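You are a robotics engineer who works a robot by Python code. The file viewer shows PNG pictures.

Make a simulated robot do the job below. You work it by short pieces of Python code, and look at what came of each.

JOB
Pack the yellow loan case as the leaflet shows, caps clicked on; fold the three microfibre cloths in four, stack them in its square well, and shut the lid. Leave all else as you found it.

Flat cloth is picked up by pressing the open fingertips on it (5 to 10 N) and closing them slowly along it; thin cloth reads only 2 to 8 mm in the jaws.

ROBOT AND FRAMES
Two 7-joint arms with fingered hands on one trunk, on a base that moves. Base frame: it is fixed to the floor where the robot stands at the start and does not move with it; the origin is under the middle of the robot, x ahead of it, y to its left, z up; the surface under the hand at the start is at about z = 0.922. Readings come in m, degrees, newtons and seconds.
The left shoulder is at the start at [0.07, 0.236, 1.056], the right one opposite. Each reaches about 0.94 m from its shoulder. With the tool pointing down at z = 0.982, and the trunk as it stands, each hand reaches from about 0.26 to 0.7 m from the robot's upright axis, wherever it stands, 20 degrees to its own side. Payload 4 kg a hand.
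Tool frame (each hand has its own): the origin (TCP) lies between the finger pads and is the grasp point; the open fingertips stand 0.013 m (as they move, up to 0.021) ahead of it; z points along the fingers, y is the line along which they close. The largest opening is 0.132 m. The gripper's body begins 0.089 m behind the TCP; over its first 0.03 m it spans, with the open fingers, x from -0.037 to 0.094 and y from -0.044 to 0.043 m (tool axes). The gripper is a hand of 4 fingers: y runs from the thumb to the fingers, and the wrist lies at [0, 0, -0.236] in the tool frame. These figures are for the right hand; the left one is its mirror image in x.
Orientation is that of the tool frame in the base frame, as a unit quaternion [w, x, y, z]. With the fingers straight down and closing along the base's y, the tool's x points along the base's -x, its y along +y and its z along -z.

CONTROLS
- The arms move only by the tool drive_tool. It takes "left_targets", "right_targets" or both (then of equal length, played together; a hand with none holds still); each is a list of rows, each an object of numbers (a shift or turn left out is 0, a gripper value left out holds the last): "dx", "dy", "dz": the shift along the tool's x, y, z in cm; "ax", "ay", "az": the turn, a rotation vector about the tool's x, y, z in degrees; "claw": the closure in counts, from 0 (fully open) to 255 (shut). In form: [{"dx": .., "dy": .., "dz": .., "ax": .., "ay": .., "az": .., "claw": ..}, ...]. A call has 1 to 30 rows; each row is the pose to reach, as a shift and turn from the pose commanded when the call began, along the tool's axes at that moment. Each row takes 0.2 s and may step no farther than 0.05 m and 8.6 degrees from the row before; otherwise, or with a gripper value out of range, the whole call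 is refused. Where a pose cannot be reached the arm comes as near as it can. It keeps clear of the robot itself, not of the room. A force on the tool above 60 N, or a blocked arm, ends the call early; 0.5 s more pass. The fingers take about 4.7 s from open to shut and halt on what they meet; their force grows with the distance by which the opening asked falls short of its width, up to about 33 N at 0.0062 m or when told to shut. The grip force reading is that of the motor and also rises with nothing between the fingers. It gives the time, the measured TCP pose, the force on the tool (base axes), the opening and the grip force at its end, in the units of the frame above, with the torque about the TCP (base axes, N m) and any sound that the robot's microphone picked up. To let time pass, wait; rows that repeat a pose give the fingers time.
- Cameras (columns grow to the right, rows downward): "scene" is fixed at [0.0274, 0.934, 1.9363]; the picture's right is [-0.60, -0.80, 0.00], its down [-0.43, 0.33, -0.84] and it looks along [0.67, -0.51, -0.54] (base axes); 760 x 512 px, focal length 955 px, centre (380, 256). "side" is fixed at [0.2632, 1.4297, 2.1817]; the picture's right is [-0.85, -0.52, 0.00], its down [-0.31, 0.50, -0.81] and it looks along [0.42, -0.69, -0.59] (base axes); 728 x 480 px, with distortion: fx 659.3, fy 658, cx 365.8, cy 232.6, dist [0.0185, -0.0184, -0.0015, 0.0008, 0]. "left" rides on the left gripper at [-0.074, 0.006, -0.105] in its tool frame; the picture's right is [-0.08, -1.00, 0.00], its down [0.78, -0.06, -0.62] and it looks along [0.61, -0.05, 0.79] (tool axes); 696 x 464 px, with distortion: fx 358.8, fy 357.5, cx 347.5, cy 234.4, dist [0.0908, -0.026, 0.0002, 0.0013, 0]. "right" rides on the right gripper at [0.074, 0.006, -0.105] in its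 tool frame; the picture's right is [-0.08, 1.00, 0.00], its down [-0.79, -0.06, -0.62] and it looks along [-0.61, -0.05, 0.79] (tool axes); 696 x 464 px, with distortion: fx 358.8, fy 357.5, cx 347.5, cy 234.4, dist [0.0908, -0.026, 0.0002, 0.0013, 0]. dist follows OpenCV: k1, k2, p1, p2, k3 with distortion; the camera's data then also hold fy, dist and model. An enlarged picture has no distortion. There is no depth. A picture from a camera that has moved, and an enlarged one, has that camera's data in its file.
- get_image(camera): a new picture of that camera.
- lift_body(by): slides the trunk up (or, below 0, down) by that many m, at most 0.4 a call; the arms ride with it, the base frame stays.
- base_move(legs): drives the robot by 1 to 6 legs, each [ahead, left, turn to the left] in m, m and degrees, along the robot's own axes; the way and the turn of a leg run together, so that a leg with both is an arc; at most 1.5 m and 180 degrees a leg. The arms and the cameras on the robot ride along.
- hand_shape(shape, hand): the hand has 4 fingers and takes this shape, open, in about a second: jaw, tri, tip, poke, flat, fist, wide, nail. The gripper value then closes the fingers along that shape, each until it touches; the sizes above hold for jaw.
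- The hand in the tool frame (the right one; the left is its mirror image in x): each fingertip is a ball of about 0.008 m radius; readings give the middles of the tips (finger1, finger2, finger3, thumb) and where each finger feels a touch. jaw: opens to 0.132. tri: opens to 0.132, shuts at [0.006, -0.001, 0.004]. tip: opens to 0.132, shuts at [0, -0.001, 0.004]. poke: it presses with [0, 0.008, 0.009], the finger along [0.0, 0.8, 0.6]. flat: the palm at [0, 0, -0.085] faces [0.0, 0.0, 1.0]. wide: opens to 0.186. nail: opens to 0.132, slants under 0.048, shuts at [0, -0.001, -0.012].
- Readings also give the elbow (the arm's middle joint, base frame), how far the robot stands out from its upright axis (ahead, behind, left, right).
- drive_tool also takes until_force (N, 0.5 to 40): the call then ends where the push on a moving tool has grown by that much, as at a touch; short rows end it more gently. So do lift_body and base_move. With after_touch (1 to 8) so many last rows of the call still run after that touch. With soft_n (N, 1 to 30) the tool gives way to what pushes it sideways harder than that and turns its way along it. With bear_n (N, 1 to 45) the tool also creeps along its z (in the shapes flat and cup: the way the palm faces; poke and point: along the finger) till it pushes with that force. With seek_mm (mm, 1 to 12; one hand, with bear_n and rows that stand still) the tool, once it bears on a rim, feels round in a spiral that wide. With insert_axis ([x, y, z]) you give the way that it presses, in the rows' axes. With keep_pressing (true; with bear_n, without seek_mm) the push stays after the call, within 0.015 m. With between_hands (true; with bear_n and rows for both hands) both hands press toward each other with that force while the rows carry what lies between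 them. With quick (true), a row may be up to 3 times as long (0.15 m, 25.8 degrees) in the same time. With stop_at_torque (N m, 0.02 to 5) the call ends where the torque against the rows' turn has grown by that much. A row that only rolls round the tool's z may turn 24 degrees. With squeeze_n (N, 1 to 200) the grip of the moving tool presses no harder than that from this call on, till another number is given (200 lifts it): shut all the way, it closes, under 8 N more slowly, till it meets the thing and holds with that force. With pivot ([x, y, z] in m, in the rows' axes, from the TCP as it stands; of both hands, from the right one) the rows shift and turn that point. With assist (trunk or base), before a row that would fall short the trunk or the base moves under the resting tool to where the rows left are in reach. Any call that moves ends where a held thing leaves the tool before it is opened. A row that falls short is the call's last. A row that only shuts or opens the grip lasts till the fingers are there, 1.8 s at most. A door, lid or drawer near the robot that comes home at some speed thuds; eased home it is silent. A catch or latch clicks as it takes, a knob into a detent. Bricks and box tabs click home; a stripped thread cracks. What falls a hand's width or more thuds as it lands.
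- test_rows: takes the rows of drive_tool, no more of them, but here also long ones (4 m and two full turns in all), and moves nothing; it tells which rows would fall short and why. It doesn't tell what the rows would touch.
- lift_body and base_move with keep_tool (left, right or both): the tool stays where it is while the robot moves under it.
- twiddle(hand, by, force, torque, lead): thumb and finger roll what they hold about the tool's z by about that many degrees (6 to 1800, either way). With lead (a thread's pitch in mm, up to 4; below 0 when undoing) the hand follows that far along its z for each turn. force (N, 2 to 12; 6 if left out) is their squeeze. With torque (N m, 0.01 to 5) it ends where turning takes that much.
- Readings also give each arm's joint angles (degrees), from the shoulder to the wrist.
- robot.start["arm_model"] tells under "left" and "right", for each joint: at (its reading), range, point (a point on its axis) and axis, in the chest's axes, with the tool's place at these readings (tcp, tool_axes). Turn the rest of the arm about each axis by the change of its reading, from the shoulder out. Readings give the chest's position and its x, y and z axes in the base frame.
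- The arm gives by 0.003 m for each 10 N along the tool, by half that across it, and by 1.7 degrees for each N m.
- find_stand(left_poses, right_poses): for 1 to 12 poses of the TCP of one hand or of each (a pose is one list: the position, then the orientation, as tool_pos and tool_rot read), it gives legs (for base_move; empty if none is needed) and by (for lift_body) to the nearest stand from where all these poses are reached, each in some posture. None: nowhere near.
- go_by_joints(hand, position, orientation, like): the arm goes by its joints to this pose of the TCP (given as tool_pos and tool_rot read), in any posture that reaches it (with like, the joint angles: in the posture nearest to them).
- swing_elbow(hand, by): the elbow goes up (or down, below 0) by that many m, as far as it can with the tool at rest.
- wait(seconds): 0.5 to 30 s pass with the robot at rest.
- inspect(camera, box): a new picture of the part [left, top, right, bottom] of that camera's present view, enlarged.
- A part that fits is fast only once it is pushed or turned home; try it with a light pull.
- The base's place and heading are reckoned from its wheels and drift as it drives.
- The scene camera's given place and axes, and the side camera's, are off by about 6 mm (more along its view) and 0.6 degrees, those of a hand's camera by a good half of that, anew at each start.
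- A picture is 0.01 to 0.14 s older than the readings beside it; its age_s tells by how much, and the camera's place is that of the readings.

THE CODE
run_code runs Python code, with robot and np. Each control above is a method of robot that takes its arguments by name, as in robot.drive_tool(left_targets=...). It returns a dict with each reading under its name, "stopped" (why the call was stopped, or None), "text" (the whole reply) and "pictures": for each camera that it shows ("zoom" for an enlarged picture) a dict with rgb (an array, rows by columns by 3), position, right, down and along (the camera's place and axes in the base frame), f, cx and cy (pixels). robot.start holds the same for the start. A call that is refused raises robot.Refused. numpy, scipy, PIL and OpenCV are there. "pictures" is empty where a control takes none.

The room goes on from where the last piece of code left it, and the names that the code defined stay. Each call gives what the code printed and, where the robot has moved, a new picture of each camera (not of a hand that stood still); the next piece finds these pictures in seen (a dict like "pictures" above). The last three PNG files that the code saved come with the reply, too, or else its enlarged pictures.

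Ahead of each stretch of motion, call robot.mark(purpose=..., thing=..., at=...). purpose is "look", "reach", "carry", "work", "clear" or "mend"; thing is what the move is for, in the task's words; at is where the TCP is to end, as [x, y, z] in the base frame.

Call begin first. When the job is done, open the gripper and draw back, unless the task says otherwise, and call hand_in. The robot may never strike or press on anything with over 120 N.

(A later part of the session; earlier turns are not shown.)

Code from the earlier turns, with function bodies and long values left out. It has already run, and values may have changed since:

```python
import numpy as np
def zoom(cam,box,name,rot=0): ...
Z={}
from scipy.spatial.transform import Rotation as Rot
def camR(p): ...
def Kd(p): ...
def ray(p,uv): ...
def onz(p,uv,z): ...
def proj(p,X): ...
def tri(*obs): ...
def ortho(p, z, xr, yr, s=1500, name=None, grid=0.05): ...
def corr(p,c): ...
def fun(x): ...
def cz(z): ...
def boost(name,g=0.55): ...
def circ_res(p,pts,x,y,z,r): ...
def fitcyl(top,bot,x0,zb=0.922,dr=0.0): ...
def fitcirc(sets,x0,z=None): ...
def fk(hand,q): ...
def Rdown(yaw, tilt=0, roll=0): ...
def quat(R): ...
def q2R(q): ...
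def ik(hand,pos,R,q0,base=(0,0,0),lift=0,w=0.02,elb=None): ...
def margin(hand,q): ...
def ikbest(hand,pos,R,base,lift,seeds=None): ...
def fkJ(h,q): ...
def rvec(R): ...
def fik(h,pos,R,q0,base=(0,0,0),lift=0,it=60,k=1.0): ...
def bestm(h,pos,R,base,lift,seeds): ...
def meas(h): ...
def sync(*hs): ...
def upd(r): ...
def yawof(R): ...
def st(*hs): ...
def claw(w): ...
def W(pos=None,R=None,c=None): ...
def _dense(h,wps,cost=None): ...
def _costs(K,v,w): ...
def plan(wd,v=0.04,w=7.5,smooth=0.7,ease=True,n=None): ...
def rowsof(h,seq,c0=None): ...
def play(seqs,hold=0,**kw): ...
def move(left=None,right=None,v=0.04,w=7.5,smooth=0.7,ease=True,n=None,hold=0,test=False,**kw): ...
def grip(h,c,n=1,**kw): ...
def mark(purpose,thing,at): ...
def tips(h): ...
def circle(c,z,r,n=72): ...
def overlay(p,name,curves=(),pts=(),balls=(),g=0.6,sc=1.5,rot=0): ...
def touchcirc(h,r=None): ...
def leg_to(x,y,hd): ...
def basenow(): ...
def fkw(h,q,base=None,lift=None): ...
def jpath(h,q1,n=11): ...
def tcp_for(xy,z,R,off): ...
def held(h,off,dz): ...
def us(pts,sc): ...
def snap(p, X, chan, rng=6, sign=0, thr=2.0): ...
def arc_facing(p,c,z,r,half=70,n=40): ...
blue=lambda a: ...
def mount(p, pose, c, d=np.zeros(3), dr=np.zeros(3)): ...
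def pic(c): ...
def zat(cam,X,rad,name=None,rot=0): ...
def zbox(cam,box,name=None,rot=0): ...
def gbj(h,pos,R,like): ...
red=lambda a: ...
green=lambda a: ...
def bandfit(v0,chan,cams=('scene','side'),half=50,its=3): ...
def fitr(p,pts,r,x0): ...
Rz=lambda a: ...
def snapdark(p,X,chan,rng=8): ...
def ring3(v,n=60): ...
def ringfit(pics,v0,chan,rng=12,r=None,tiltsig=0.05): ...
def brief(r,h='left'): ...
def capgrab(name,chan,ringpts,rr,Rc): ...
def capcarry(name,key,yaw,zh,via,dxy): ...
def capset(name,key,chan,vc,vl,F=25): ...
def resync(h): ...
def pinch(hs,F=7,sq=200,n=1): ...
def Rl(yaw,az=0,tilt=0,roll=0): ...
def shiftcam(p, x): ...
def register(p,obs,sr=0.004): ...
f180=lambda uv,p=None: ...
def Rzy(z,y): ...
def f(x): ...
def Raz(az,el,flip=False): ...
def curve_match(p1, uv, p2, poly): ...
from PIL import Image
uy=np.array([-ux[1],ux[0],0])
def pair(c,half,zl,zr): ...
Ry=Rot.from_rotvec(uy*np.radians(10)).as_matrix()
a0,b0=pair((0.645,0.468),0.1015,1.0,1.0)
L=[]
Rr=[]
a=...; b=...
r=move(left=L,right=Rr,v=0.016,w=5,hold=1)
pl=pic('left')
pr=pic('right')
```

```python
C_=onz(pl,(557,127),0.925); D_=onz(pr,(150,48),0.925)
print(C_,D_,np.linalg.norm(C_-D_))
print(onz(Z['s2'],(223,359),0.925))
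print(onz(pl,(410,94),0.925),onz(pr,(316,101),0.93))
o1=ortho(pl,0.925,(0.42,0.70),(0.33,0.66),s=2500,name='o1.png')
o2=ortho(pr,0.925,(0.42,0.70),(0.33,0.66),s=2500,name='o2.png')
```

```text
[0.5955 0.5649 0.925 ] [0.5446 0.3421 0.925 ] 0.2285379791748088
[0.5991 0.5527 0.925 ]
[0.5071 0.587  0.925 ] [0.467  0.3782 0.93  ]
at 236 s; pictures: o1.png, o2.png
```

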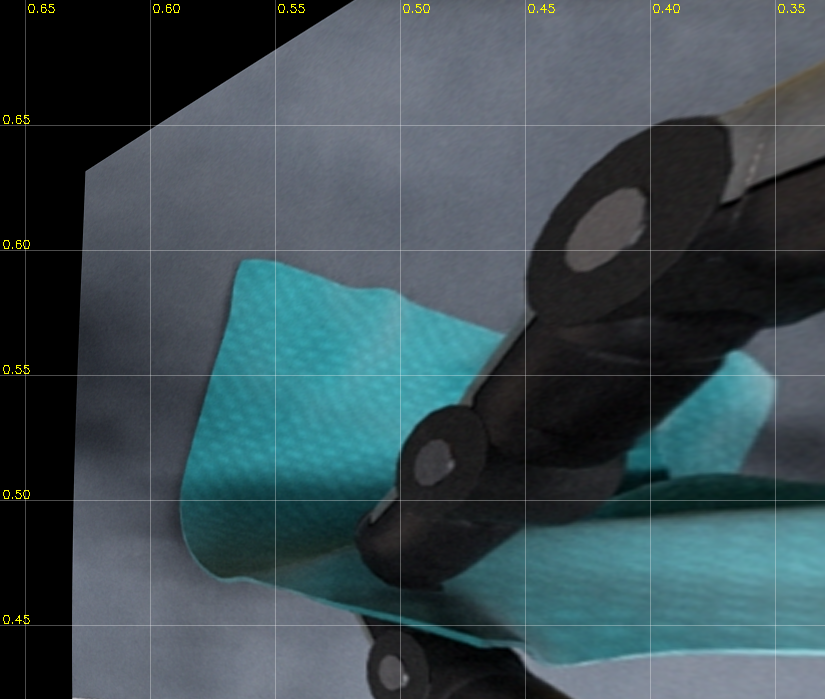

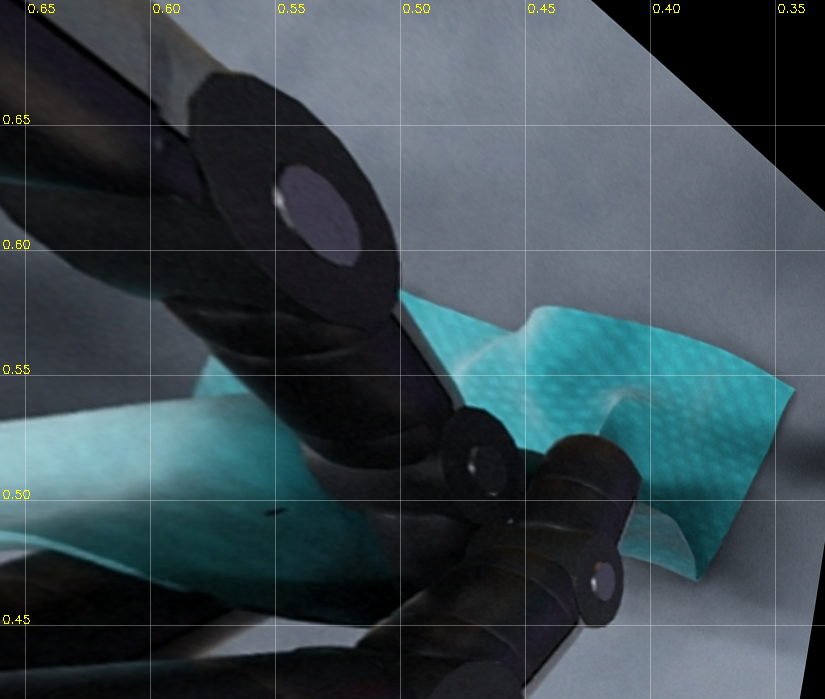

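```python
ang=-14
e1=np.array([np.cos(np.radians(ang)),np.sin(np.radians(ang)),0]); e2=np.array([-e1[1],e1[0],0])
def lean(R,ax,deg): return Rot.from_rotvec(np.array(ax)*np.radians(deg)).as_matrix()@R
tl_=C_-0.02*e1-0.02*e2; tr_=D_-0.022*e1+0.012*e2
tl_[2]=0.957; tr_[2]=0.957
print(tl_,tr_,np.linalg.norm(tl_-tr_))
ml=tl_-0.04*e1; mr=tr_-0.03*e1; ml[2]=1.002; mr[2]=1.002
print(ml,mr,np.linalg.norm(ml-mr))
L=[W(ml,lean(Rl(79,-90,4),e2,12)),W(tl_,lean(Rl(76,-100,3),e2,24))]
Rr=[W(mr,lean(Rl(79,80,3),e2,12)),W(tr_,lean(Rl(76,80,0),e2,24))]
move(left=L,right=Rr,v=0.012,w=4,test=True)
```

```text
[0.5713 0.5503 0.957 ] [0.5261 0.3591 0.957 ] 0.19650988679649536
[0.5325 0.56   1.002 ] [0.497  0.3663 1.002 ] 0.19688890820752353
13 rows: every row is in reach
left fingertips at the last pose, as now bent (base frame): [[0.5, 0.592, 0.987], [0.563, 0.552, 0.952], [0.496, 0.546, 0.985], [0.575, 0.55, 0.953]]
right fingertips at the last pose, as now bent (base frame): [[0.535, 0.333, 0.954], [0.508, 0.364, 0.954], [0.545, 0.378, 0.953], [0.522, 0.36, 0.959]]
at 236 s; pictures: scene, side
```

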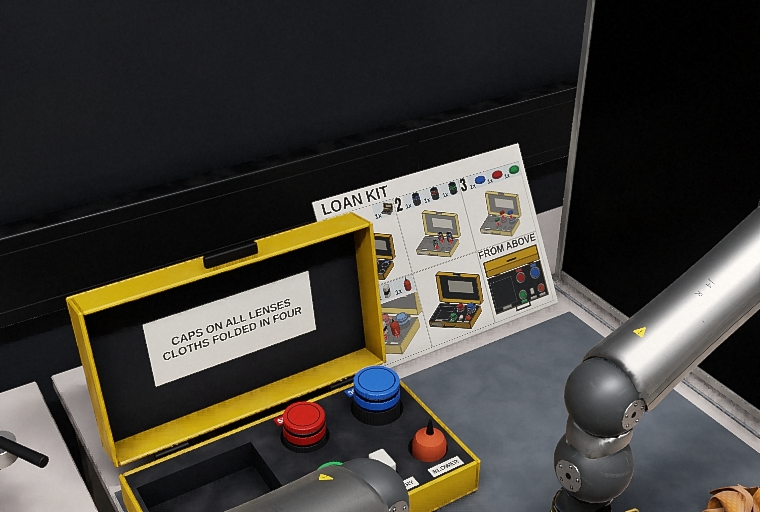

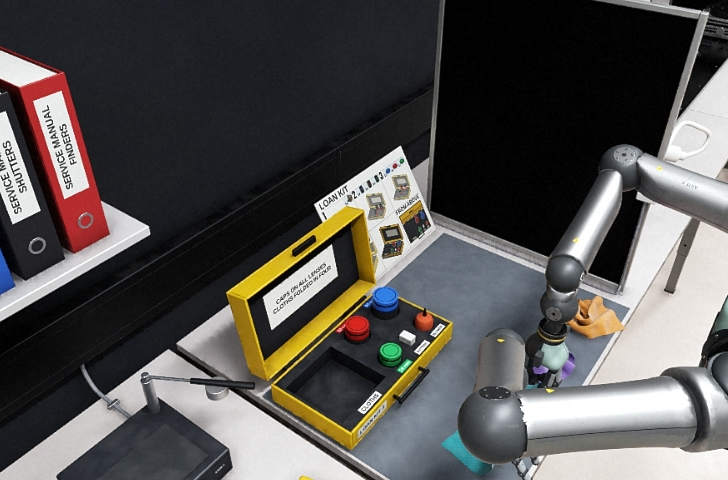

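```python
tl_=tl_+0.002*e2; tr_=tr_-0.002*e2; ml=ml+0.002*e2; mr=mr-0.002*e2
L=[W(ml,lean(Rl(79,-90,4),e2,12)),W(tl_,lean(Rl(76,-100,3),e2,24))]
Rr=[W(mr,lean(Rl(79,80,3),e2,12)),W(tr_,lean(Rl(76,80,0),e2,24))]
mark('work','teal cloth',list(tl_))
r=move(left=L,right=Rr,v=0.012,w=4,hold=1)
brief(r,'both')
def look2(X,rad=0.18):
    global pl,pr
    Z['s2']=zat('side',np.array(X),rad,'s2.png')
    pl=pic('left');pr=pic('right')
    Image.fromarray(np.ascontiguousarray(pl['rgb'][::-1,::-1])).resize((1044,696)).save('l.png')
    Image.fromarray(np.ascontiguousarray(pr['rgb'][::-1,::-1])).resize((1044,696)).save('r.png')
look2([0.53,0.47,0.95])
```

```text
clock: 239.7
left_tool_pos: [0.5711, 0.5523, 0.9565]
left_tool_rot: [-0.146, -0.607, 0.768, 0.145]
left_wrist_force: [0.2, -1.0, 0.6]
left_ft_torque: [0.01, -0.02, 0.02]
left_width: 0.0
left_gripper_force: 33.1
left_fingertips: [[-0.0227, 0.0834, 0.0019], [-0.0002, 0.0053, 0.0074], [0.0229, 0.0774, 0.0037], [-0.0001, -0.0049, 0.0003]]
left_joint angles: [84.7, 13.8, -126.6, 59.0, -71.3, 31.1, -52.8]
left_elbow: [0.4769, 0.6651, 1.401]
right_tool_pos: [0.5256, 0.3572, 0.9567]
right_tool_rot: [-0.128, -0.603, 0.77, 0.165]
right_wrist_force: [0.3, 1.1, 0.0]
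right_ft_torque: [-0.08, 0.06, 0.11]
right_width: 0.0
right_gripper_force: 33.1
right_fingertips: [[0.0228, -0.0151, -0.003], [0.0006, 0.0173, 0.011], [-0.0234, -0.0152, -0.0018], [0.0005, 0.0064, -0.0012]]
right_joint angles: [83.9, -3.6, -126.4, 56.1, -63.8, 36.6, -19.6]
right_elbow: [0.4291, 0.1849, 1.396]
chest position: [0.0455, 0.4155, 1.451]
at 240 s; pictures: scene, right, left, side, s2.png, l.png, r.png
```

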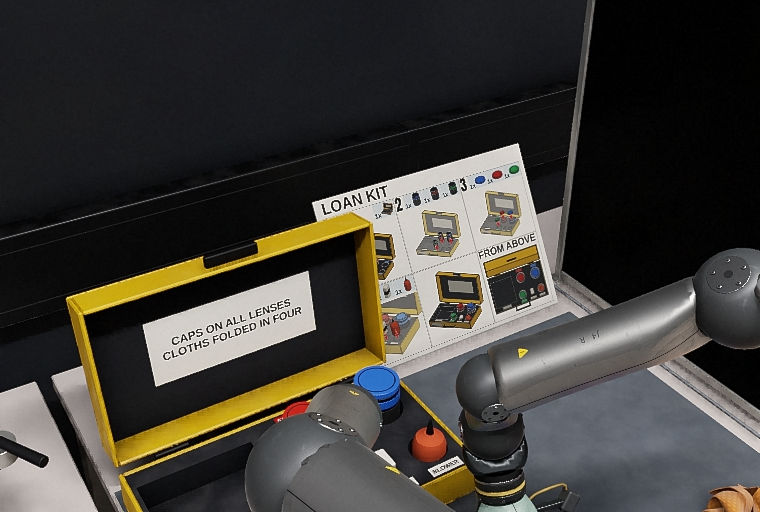

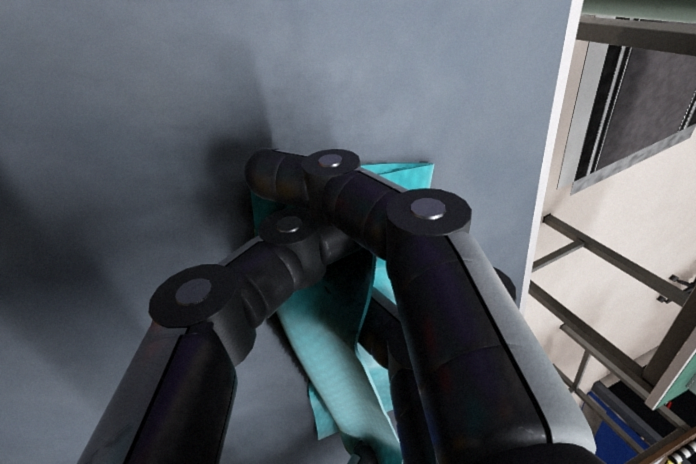

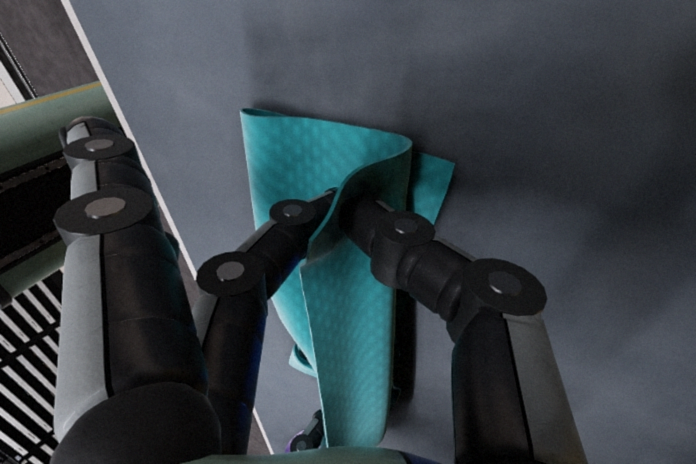

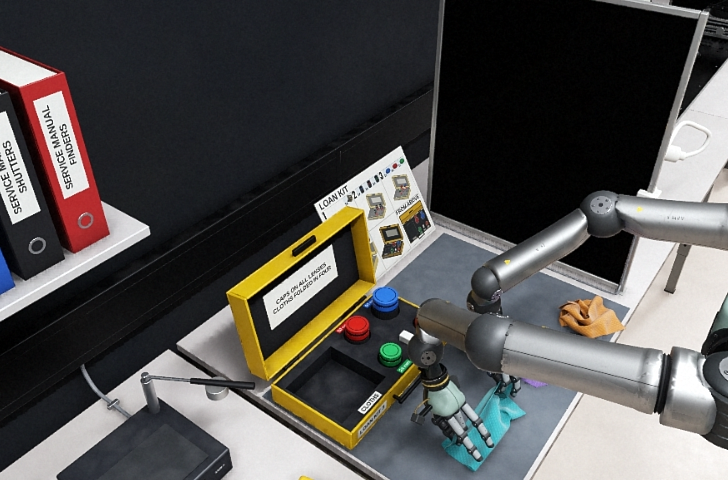

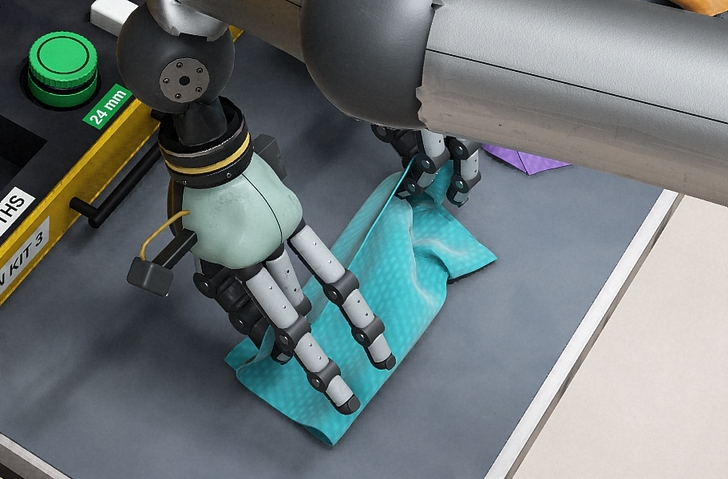

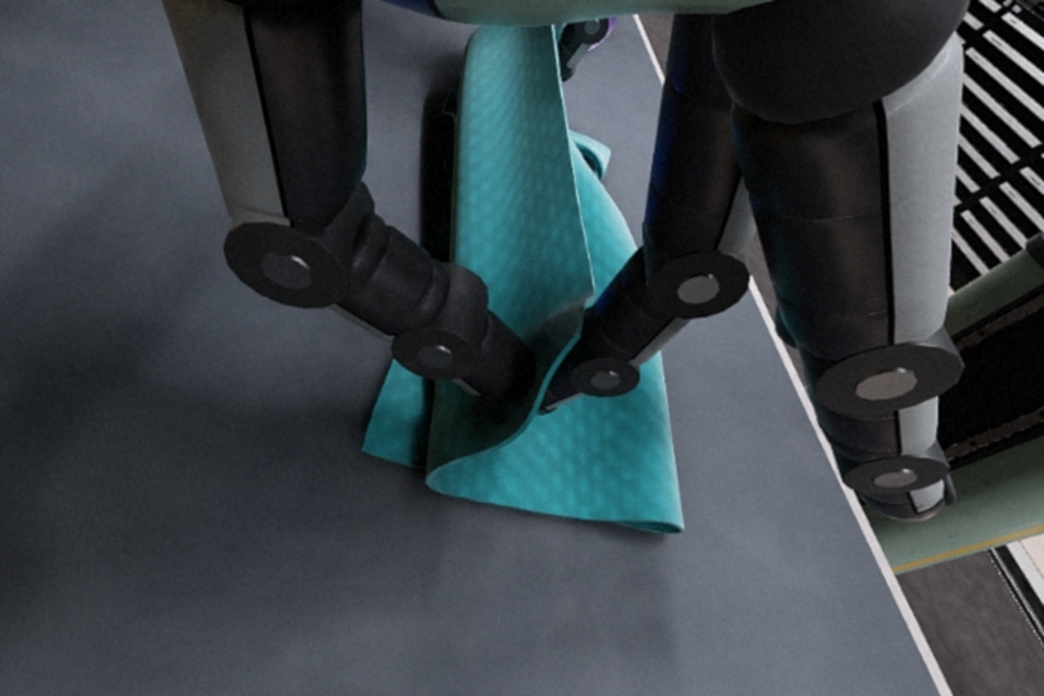

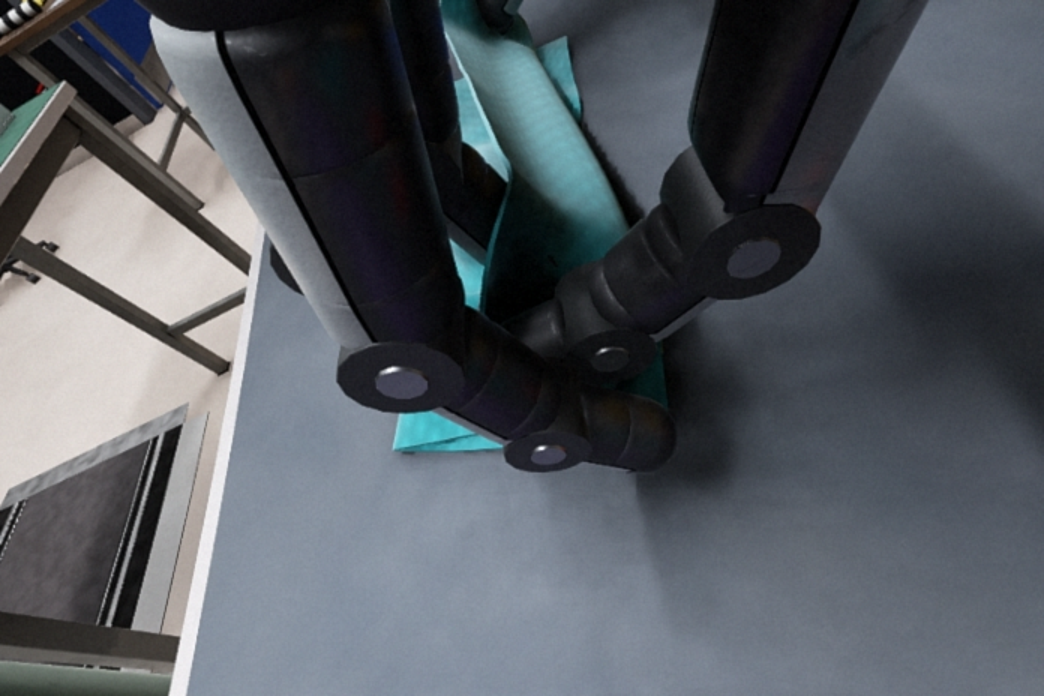

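```python
cl=onz(pl,(243,111),0.927); C2=onz(pl,(455,162),0.925); cr=onz(pr,(433,163),0.927)
print(cl,C2,np.linalg.norm(cl-C2),cr,np.linalg.norm(cr-D_))
print(onz(Z['s2'],(331,446),0.927),onz(Z['s2'],(224,358),0.925),onz(Z['s2'],(497,258),0.927))
print(onz(pl,(412,143),0.932))
o1=ortho(Z['s2'],0.928,(0.42,0.70),(0.33,0.66),s=2500,name='o1.png')
```

```text
[0.5116 0.5844 0.927 ] [0.6021 0.5639 0.925 ] 0.09283548210102992 [0.467  0.3786 0.927 ] 0.08576618361836108
[0.5059 0.5785 0.927 ] [0.5988 0.5516 0.925 ] [0.4658 0.3706 0.927 ]
[0.5883 0.574  0.932 ]
at 240 s; pictures: o1.png
```

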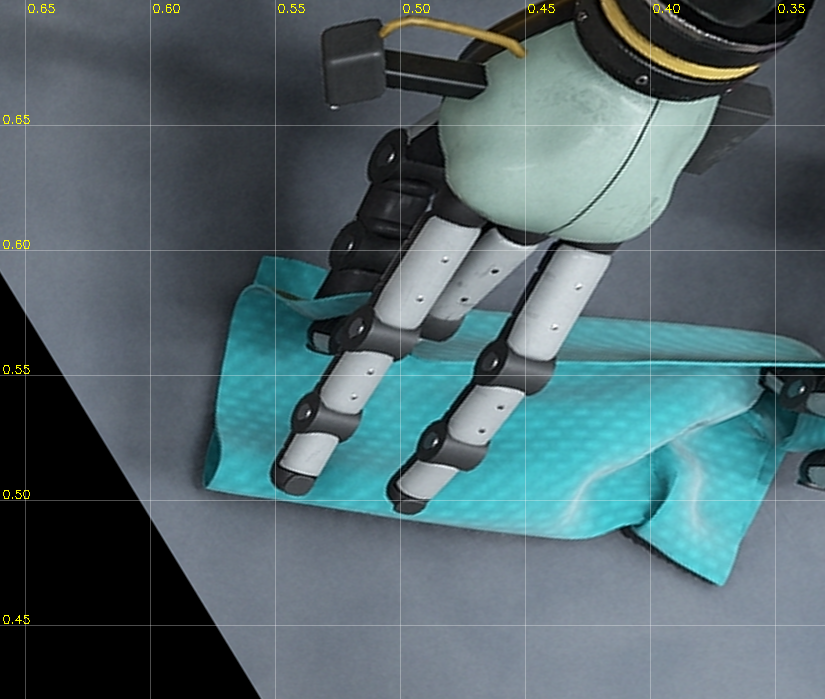

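```python
def P3(p,z): q=np.array(p,float).copy(); q[2]=z; return q
L=[W(P3(C2-0.065*e1-0.019*e2,1.02),lean(Rl(77,-90,4),e2,10)),W(P3(C2-0.11*e1-0.019*e2,1.022),lean(Rl(77,-90,4),e2,0)),W(P3(C2-0.145*e1-0.019*e2,1.003),lean(Rl(77,-90,4),e2,-5))]
Rr=[W(P3(D_-0.06*e1+0.009*e2,1.02),lean(Rl(77,80,3),e2,10)),W(P3(D_-0.105*e1+0.009*e2,1.02),lean(Rl(77,80,3),e2,0)),W(P3(D_-0.14*e1+0.009*e2,0.995),lean(Rl(77,80,3),e2,-5))]
for a,b in zip(L,Rr): print(a[0],b[0],np.linalg.norm(a[0]-b[0]))
move(left=L,right=Rr,v=0.014,w=4,test=True)
mark('mend','teal cloth',list(L[-1][0]))
r=move(left=L,right=Rr,v=0.014,w=4,hold=1)
brief(r,'both')
look2([0.53,0.47,0.95])
```

```text
[0.5345 0.5612 1.02  ] [0.4885 0.3653 1.02  ] 0.2011442080675674
[0.4908 0.5721 1.022 ] [0.4449 0.3762 1.02  ] 0.20115415093685937
[0.4568 0.5805 1.003 ] [0.4109 0.3847 0.995 ] 0.2013032350438731
14 rows: every row is in reach
left fingertips at the last pose, as now bent (base frame): [[0.38, 0.622, 0.99], [0.452, 0.581, 0.995], [0.377, 0.575, 0.992], [0.461, 0.58, 1.002]]
right fingertips at the last pose, as now bent (base frame): [[0.42, 0.359, 0.998], [0.396, 0.389, 0.982], [0.431, 0.403, 0.999], [0.406, 0.386, 0.995]]
clock: 243.9
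left_tool_pos: [0.4565, 0.581, 1.0026]
left_tool_rot: [0.005, -0.62, 0.782, -0.062]
left_wrist_force: [-0.1, -0.6, 0.5]
left_ft_torque: [-0.06, 0.0, 0.01]
left_width: 0.0
left_gripper_force: 33.0
left_fingertips: [[-0.0227, 0.0834, 0.0019], [0.0, 0.0055, 0.0079], [0.0229, 0.0774, 0.0037], [-0.0001, -0.004, 0.0012]]
left_joint angles: [90.6, 49.6, -120.8, 125.2, -57.6, -20.3, -27.7]
left_elbow: [0.4031, 0.8629, 1.4388]
right_tool_pos: [0.4117, 0.3844, 0.9947]
right_tool_rot: [0.047, -0.622, 0.781, -0.019]
right_wrist_force: [0.2, 0.9, -0.3]
right_ft_torque: [-0.04, 0.02, 0.02]
right_width: 0.0
right_gripper_force: 32.7
right_fingertips: [[0.0228, -0.0151, -0.003], [0.0006, 0.0173, 0.011], [-0.0234, -0.0152, -0.0018], [0.0005, 0.0064, -0.0012]]
right_joint angles: [89.7, 6.3, -118.3, 113.2, -62.8, -17.1, 21.2]
right_elbow: [0.4299, 0.128, 1.4359]
chest position: [0.044, 0.4162, 1.4526]
at 244 s; pictures: scene, right, left, side, s2.png, l.png, r.png
```

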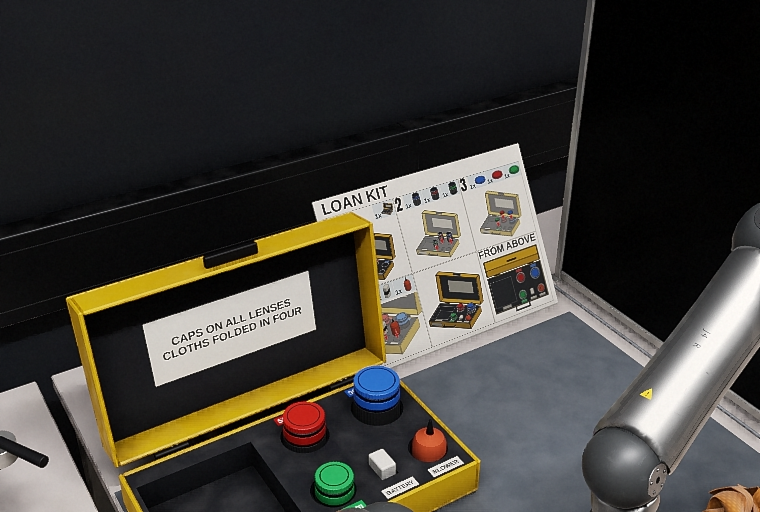

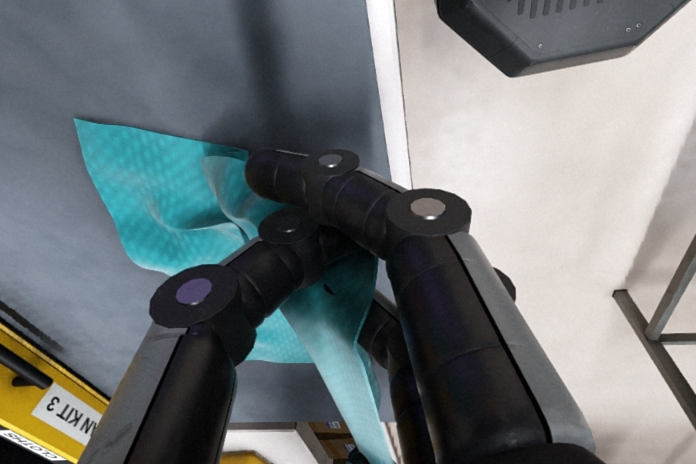

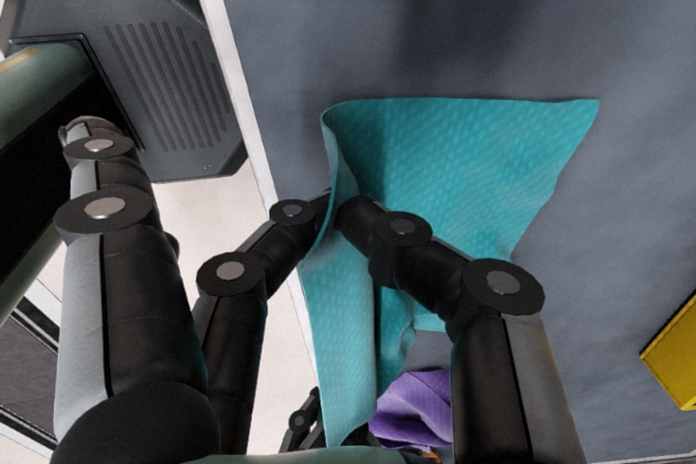

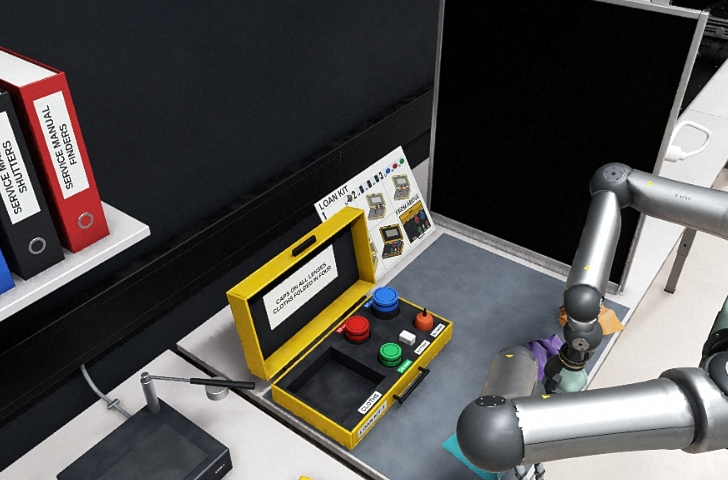

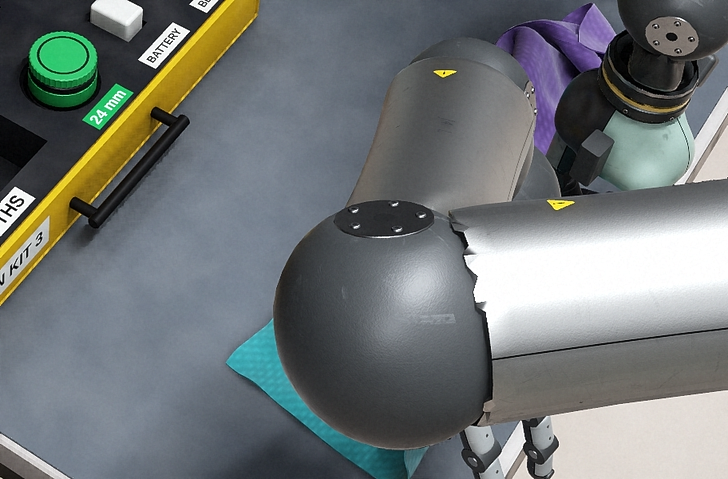

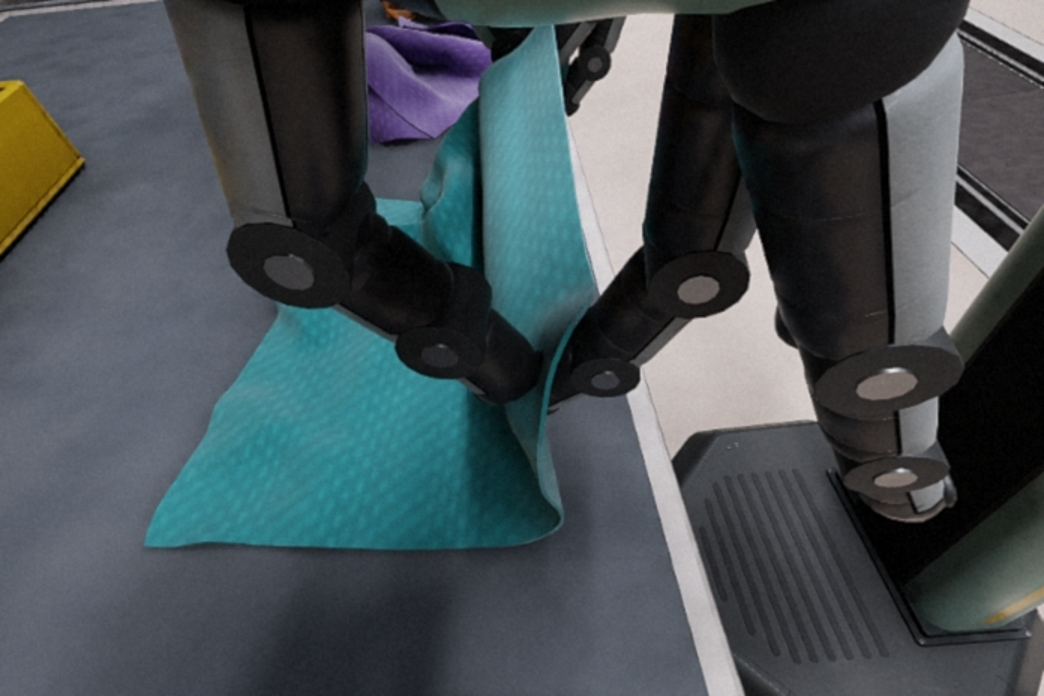

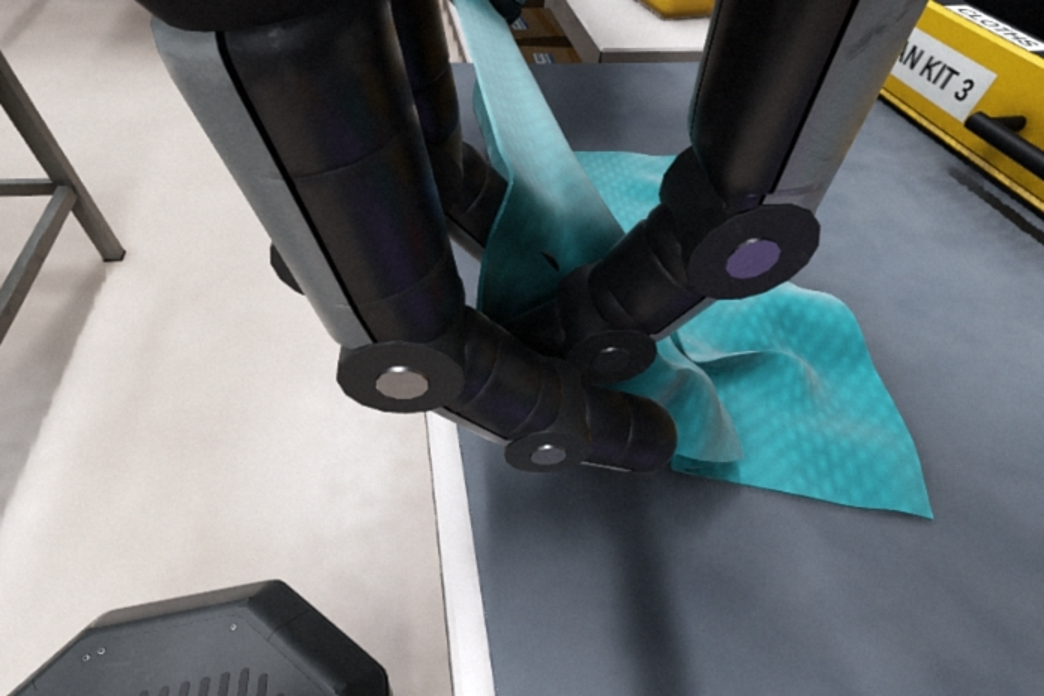

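```python
C3=onz(pl,(599,100),0.925); D3=onz(pr,(74,118),0.925)
print(C3,D3, onz(pl,(345,102),0.926),onz(pl,(322,115),0.935),onz(pr,(248,151),0.927),onz(pr,(203,156),0.94))
Z['r1']=zbox('right',[50,90,350,290],'r.png',180)
Z['l1']=zbox('left',[300,240,520,400],'l.png',180)
```

```text
[0.5926 0.5673 0.925 ] [0.5438 0.3423 0.925 ] [0.4637 0.5938 0.926 ] [0.4517 0.5935 0.935 ] [0.4652 0.3788 0.927 ] [0.4812 0.3706 0.94  ]
at 244 s; pictures: r.png, l.png
```

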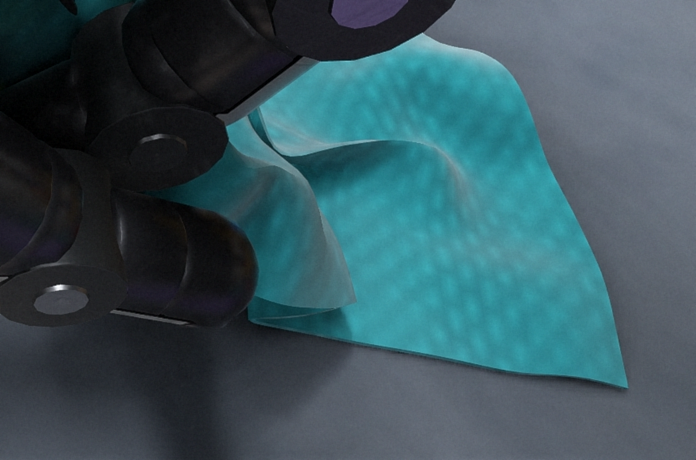

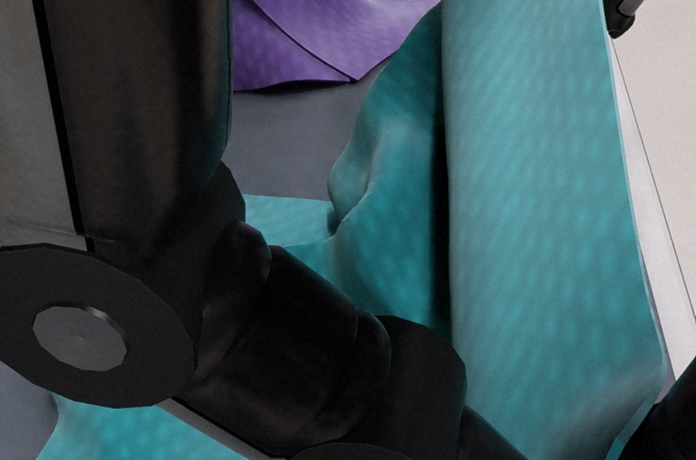

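```python
L=[W(P3(C3-0.165*e1-0.019*e2,0.995),lean(Rl(74,-90,4),e2,5))]
Rr=[W(P3(D3-0.195*e1+0.013*e2,0.985),lean(Rl(74,80,3),e2,22))]
for a,b in zip(L,Rr): print(a[0],b[0],np.linalg.norm(a[0]-b[0]))
d=L[0][0]-Rr[0][0]; ex=np.linalg.norm(d)-0.2
L=[W(L[0][0]-d/np.linalg.norm(d)*ex/2,L[0][1])];Rr=[W(Rr[0][0]+d/np.linalg.norm(d)*ex/2,Rr[0][1])]
move(left=L,right=Rr,v=0.012,w=5,test=True)
mark('mend','teal cloth',list(Rr[-1][0]))
r=move(left=L,right=Rr,v=0.012,w=5,hold=1)
brief(r,'both')
look2([0.5,0.47,0.95])
```

```text
[0.4279 0.5888 0.995 ] [0.3577 0.402  0.985 ] 0.19977058180179125
7 rows: every row is in reach
left fingertips at the last pose, as now bent (base frame): [[0.353, 0.634, 0.997], [0.421, 0.59, 0.987], [0.347, 0.588, 0.997], [0.431, 0.588, 0.993]]
right fingertips at the last pose, as now bent (base frame): [[0.366, 0.375, 0.981], [0.339, 0.408, 0.981], [0.379, 0.42, 0.982], [0.353, 0.403, 0.988]]
clock: 245.8
left_tool_pos: [0.4273, 0.589, 0.9942]
left_tool_rot: [-0.051, -0.603, 0.796, 0.006]
left_wrist_force: [0.4, 0.0, 0.5]
left_ft_torque: [-0.06, 0.04, 0.02]
left_width: 0.0
left_gripper_force: 32.9
left_fingertips: [[-0.0227, 0.0834, 0.0019], [0.0, 0.0055, 0.0079], [0.0229, 0.0774, 0.0037], [-0.0001, -0.004, 0.0012]]
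left_joint angles: [91.5, 46.9, -122.3, 122.4, -60.7, -9.8, -28.8]
left_elbow: [0.4129, 0.8499, 1.4399]
right_tool_pos: [0.3581, 0.4017, 0.9847]
right_tool_rot: [-0.101, -0.586, 0.787, 0.167]
right_wrist_force: [-0.1, 0.7, 0.0]
right_ft_torque: [-0.06, -0.02, 0.09]
right_width: 0.0
right_gripper_force: 33.2
right_fingertips: [[0.0228, -0.0151, -0.003], [0.0006, 0.0173, 0.011], [-0.023, -0.0158, -0.0027], [0.0005, 0.0064, -0.0012]]
right_joint angles: [83.3, 10.9, -114.2, 102.6, -59.8, 9.4, 11.3]
right_elbow: [0.421, 0.101, 1.3969]
chest position: [0.044, 0.4161, 1.4501]
at 246 s; pictures: scene, right, left, side, s2.png, l.png, r.png
```

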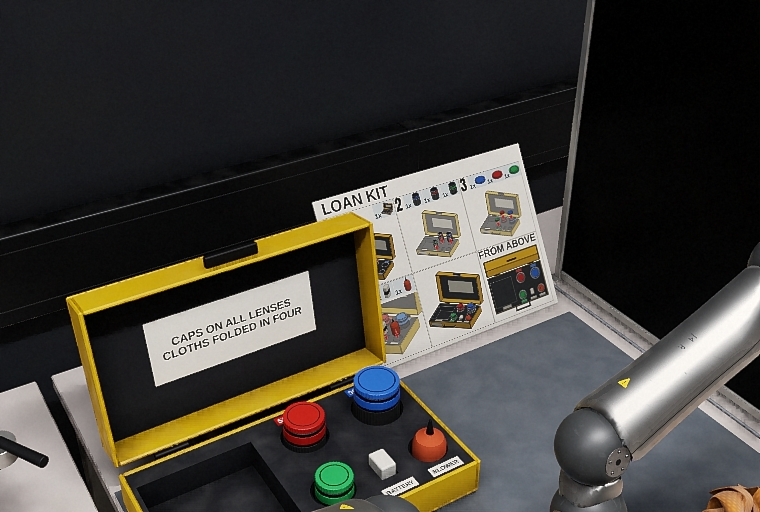

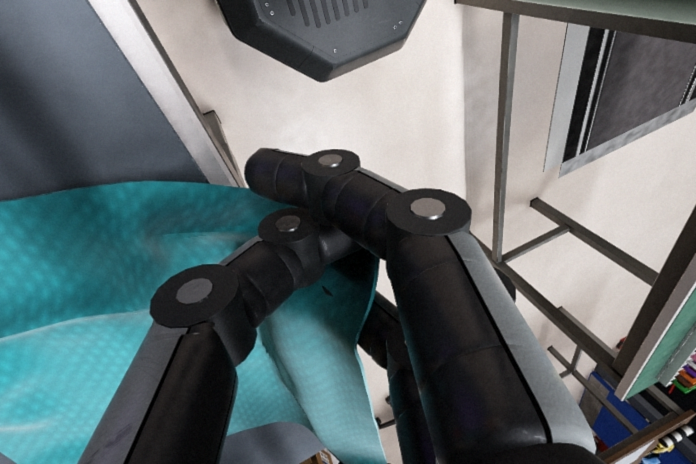

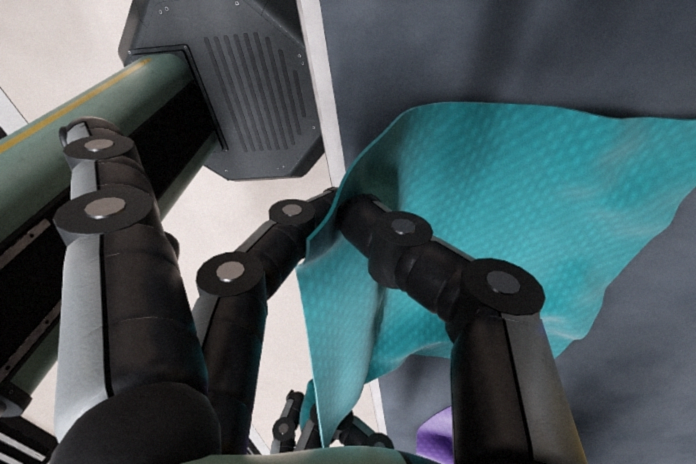

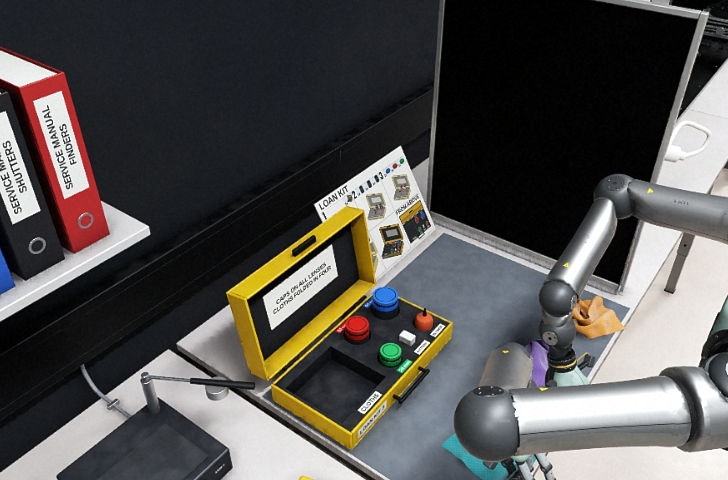

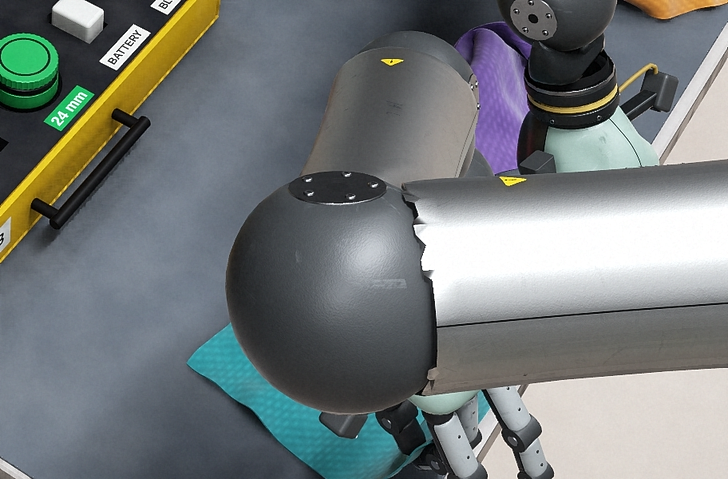

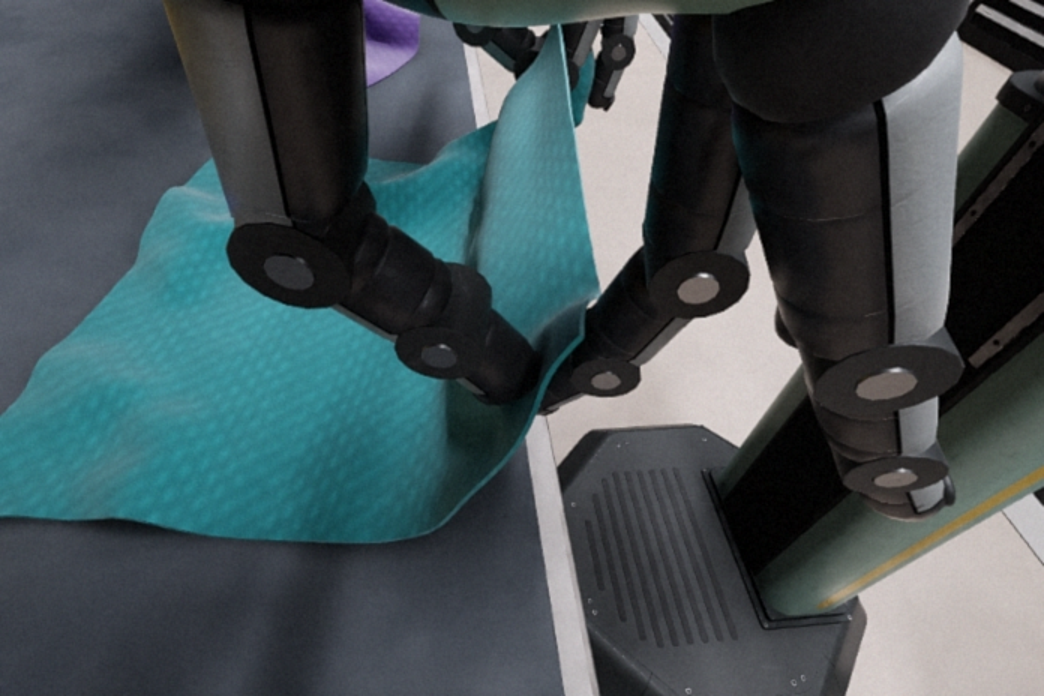

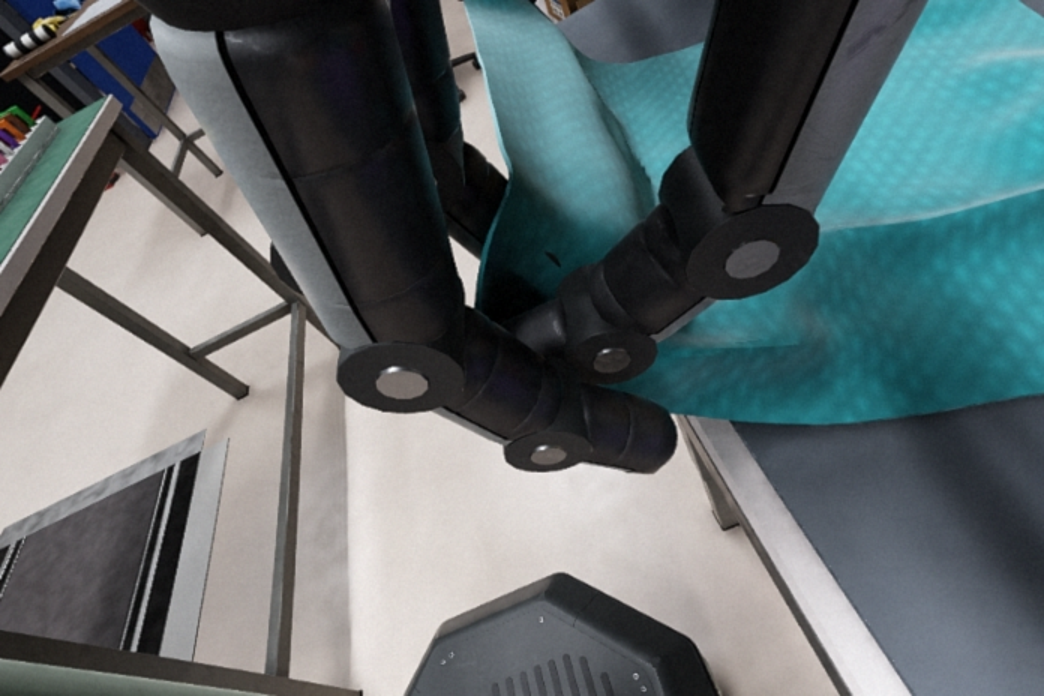

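```python
L=[W(P3(C3-0.128*e1-0.019*e2,1.015),lean(Rl(76,-90,4),e2,3))]
Rr=[W(P3(D3-0.128*e1+0.010*e2,1.012),lean(Rl(76,80,3),e2,8))]
for a,b in zip(L,Rr): print(a[0],b[0],np.linalg.norm(a[0]-b[0]))
mark('work','teal cloth',list(Rr[-1][0]))
r=move(left=L,right=Rr,v=0.012,w=5,hold=1)
brief(r,'both')
look2([0.5,0.47,0.95])
```

```text
[0.4638 0.5799 1.015 ] [0.422  0.3829 1.012 ] 0.20135283227263587
clock: 247.9
left_tool_pos: [0.4635, 0.58, 1.0144]
left_tool_rot: [-0.038, -0.617, 0.786, -0.007]
left_wrist_force: [-0.5, -1.9, 0.4]
left_ft_torque: [-0.04, -0.06, 0.01]
left_width: 0.0
left_gripper_force: 32.8
left_fingertips: [[-0.0227, 0.0834, 0.0019], [0.0, 0.0055, 0.0079], [0.0229, 0.0774, 0.0037], [-0.0001, -0.004, 0.0012]]
left_joint angles: [93.8, 45.8, -119.8, 119.6, -62.3, -7.2, -27.5]
left_elbow: [0.4172, 0.844, 1.452]
right_tool_pos: [0.4218, 0.3827, 1.0114]
right_tool_rot: [-0.024, -0.613, 0.786, 0.075]
right_wrist_force: [0.1, 2.4, -0.5]
right_ft_torque: [-0.11, 0.0, 0.06]
right_width: 0.0
right_gripper_force: 33.6
right_fingertips: [[0.0228, -0.0151, -0.003], [0.0006, 0.0173, 0.011], [-0.0231, -0.0145, -0.0024], [0.0002, 0.0048, -0.0008]]
right_joint angles: [90.7, 11.1, -114.8, 105.9, -61.3, 1.4, 11.6]
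right_elbow: [0.425, 0.1001, 1.4411]
chest position: [0.0443, 0.4158, 1.4499]
at 248 s; pictures: scene, right, left, side, s2.png, l.png, r.png
```

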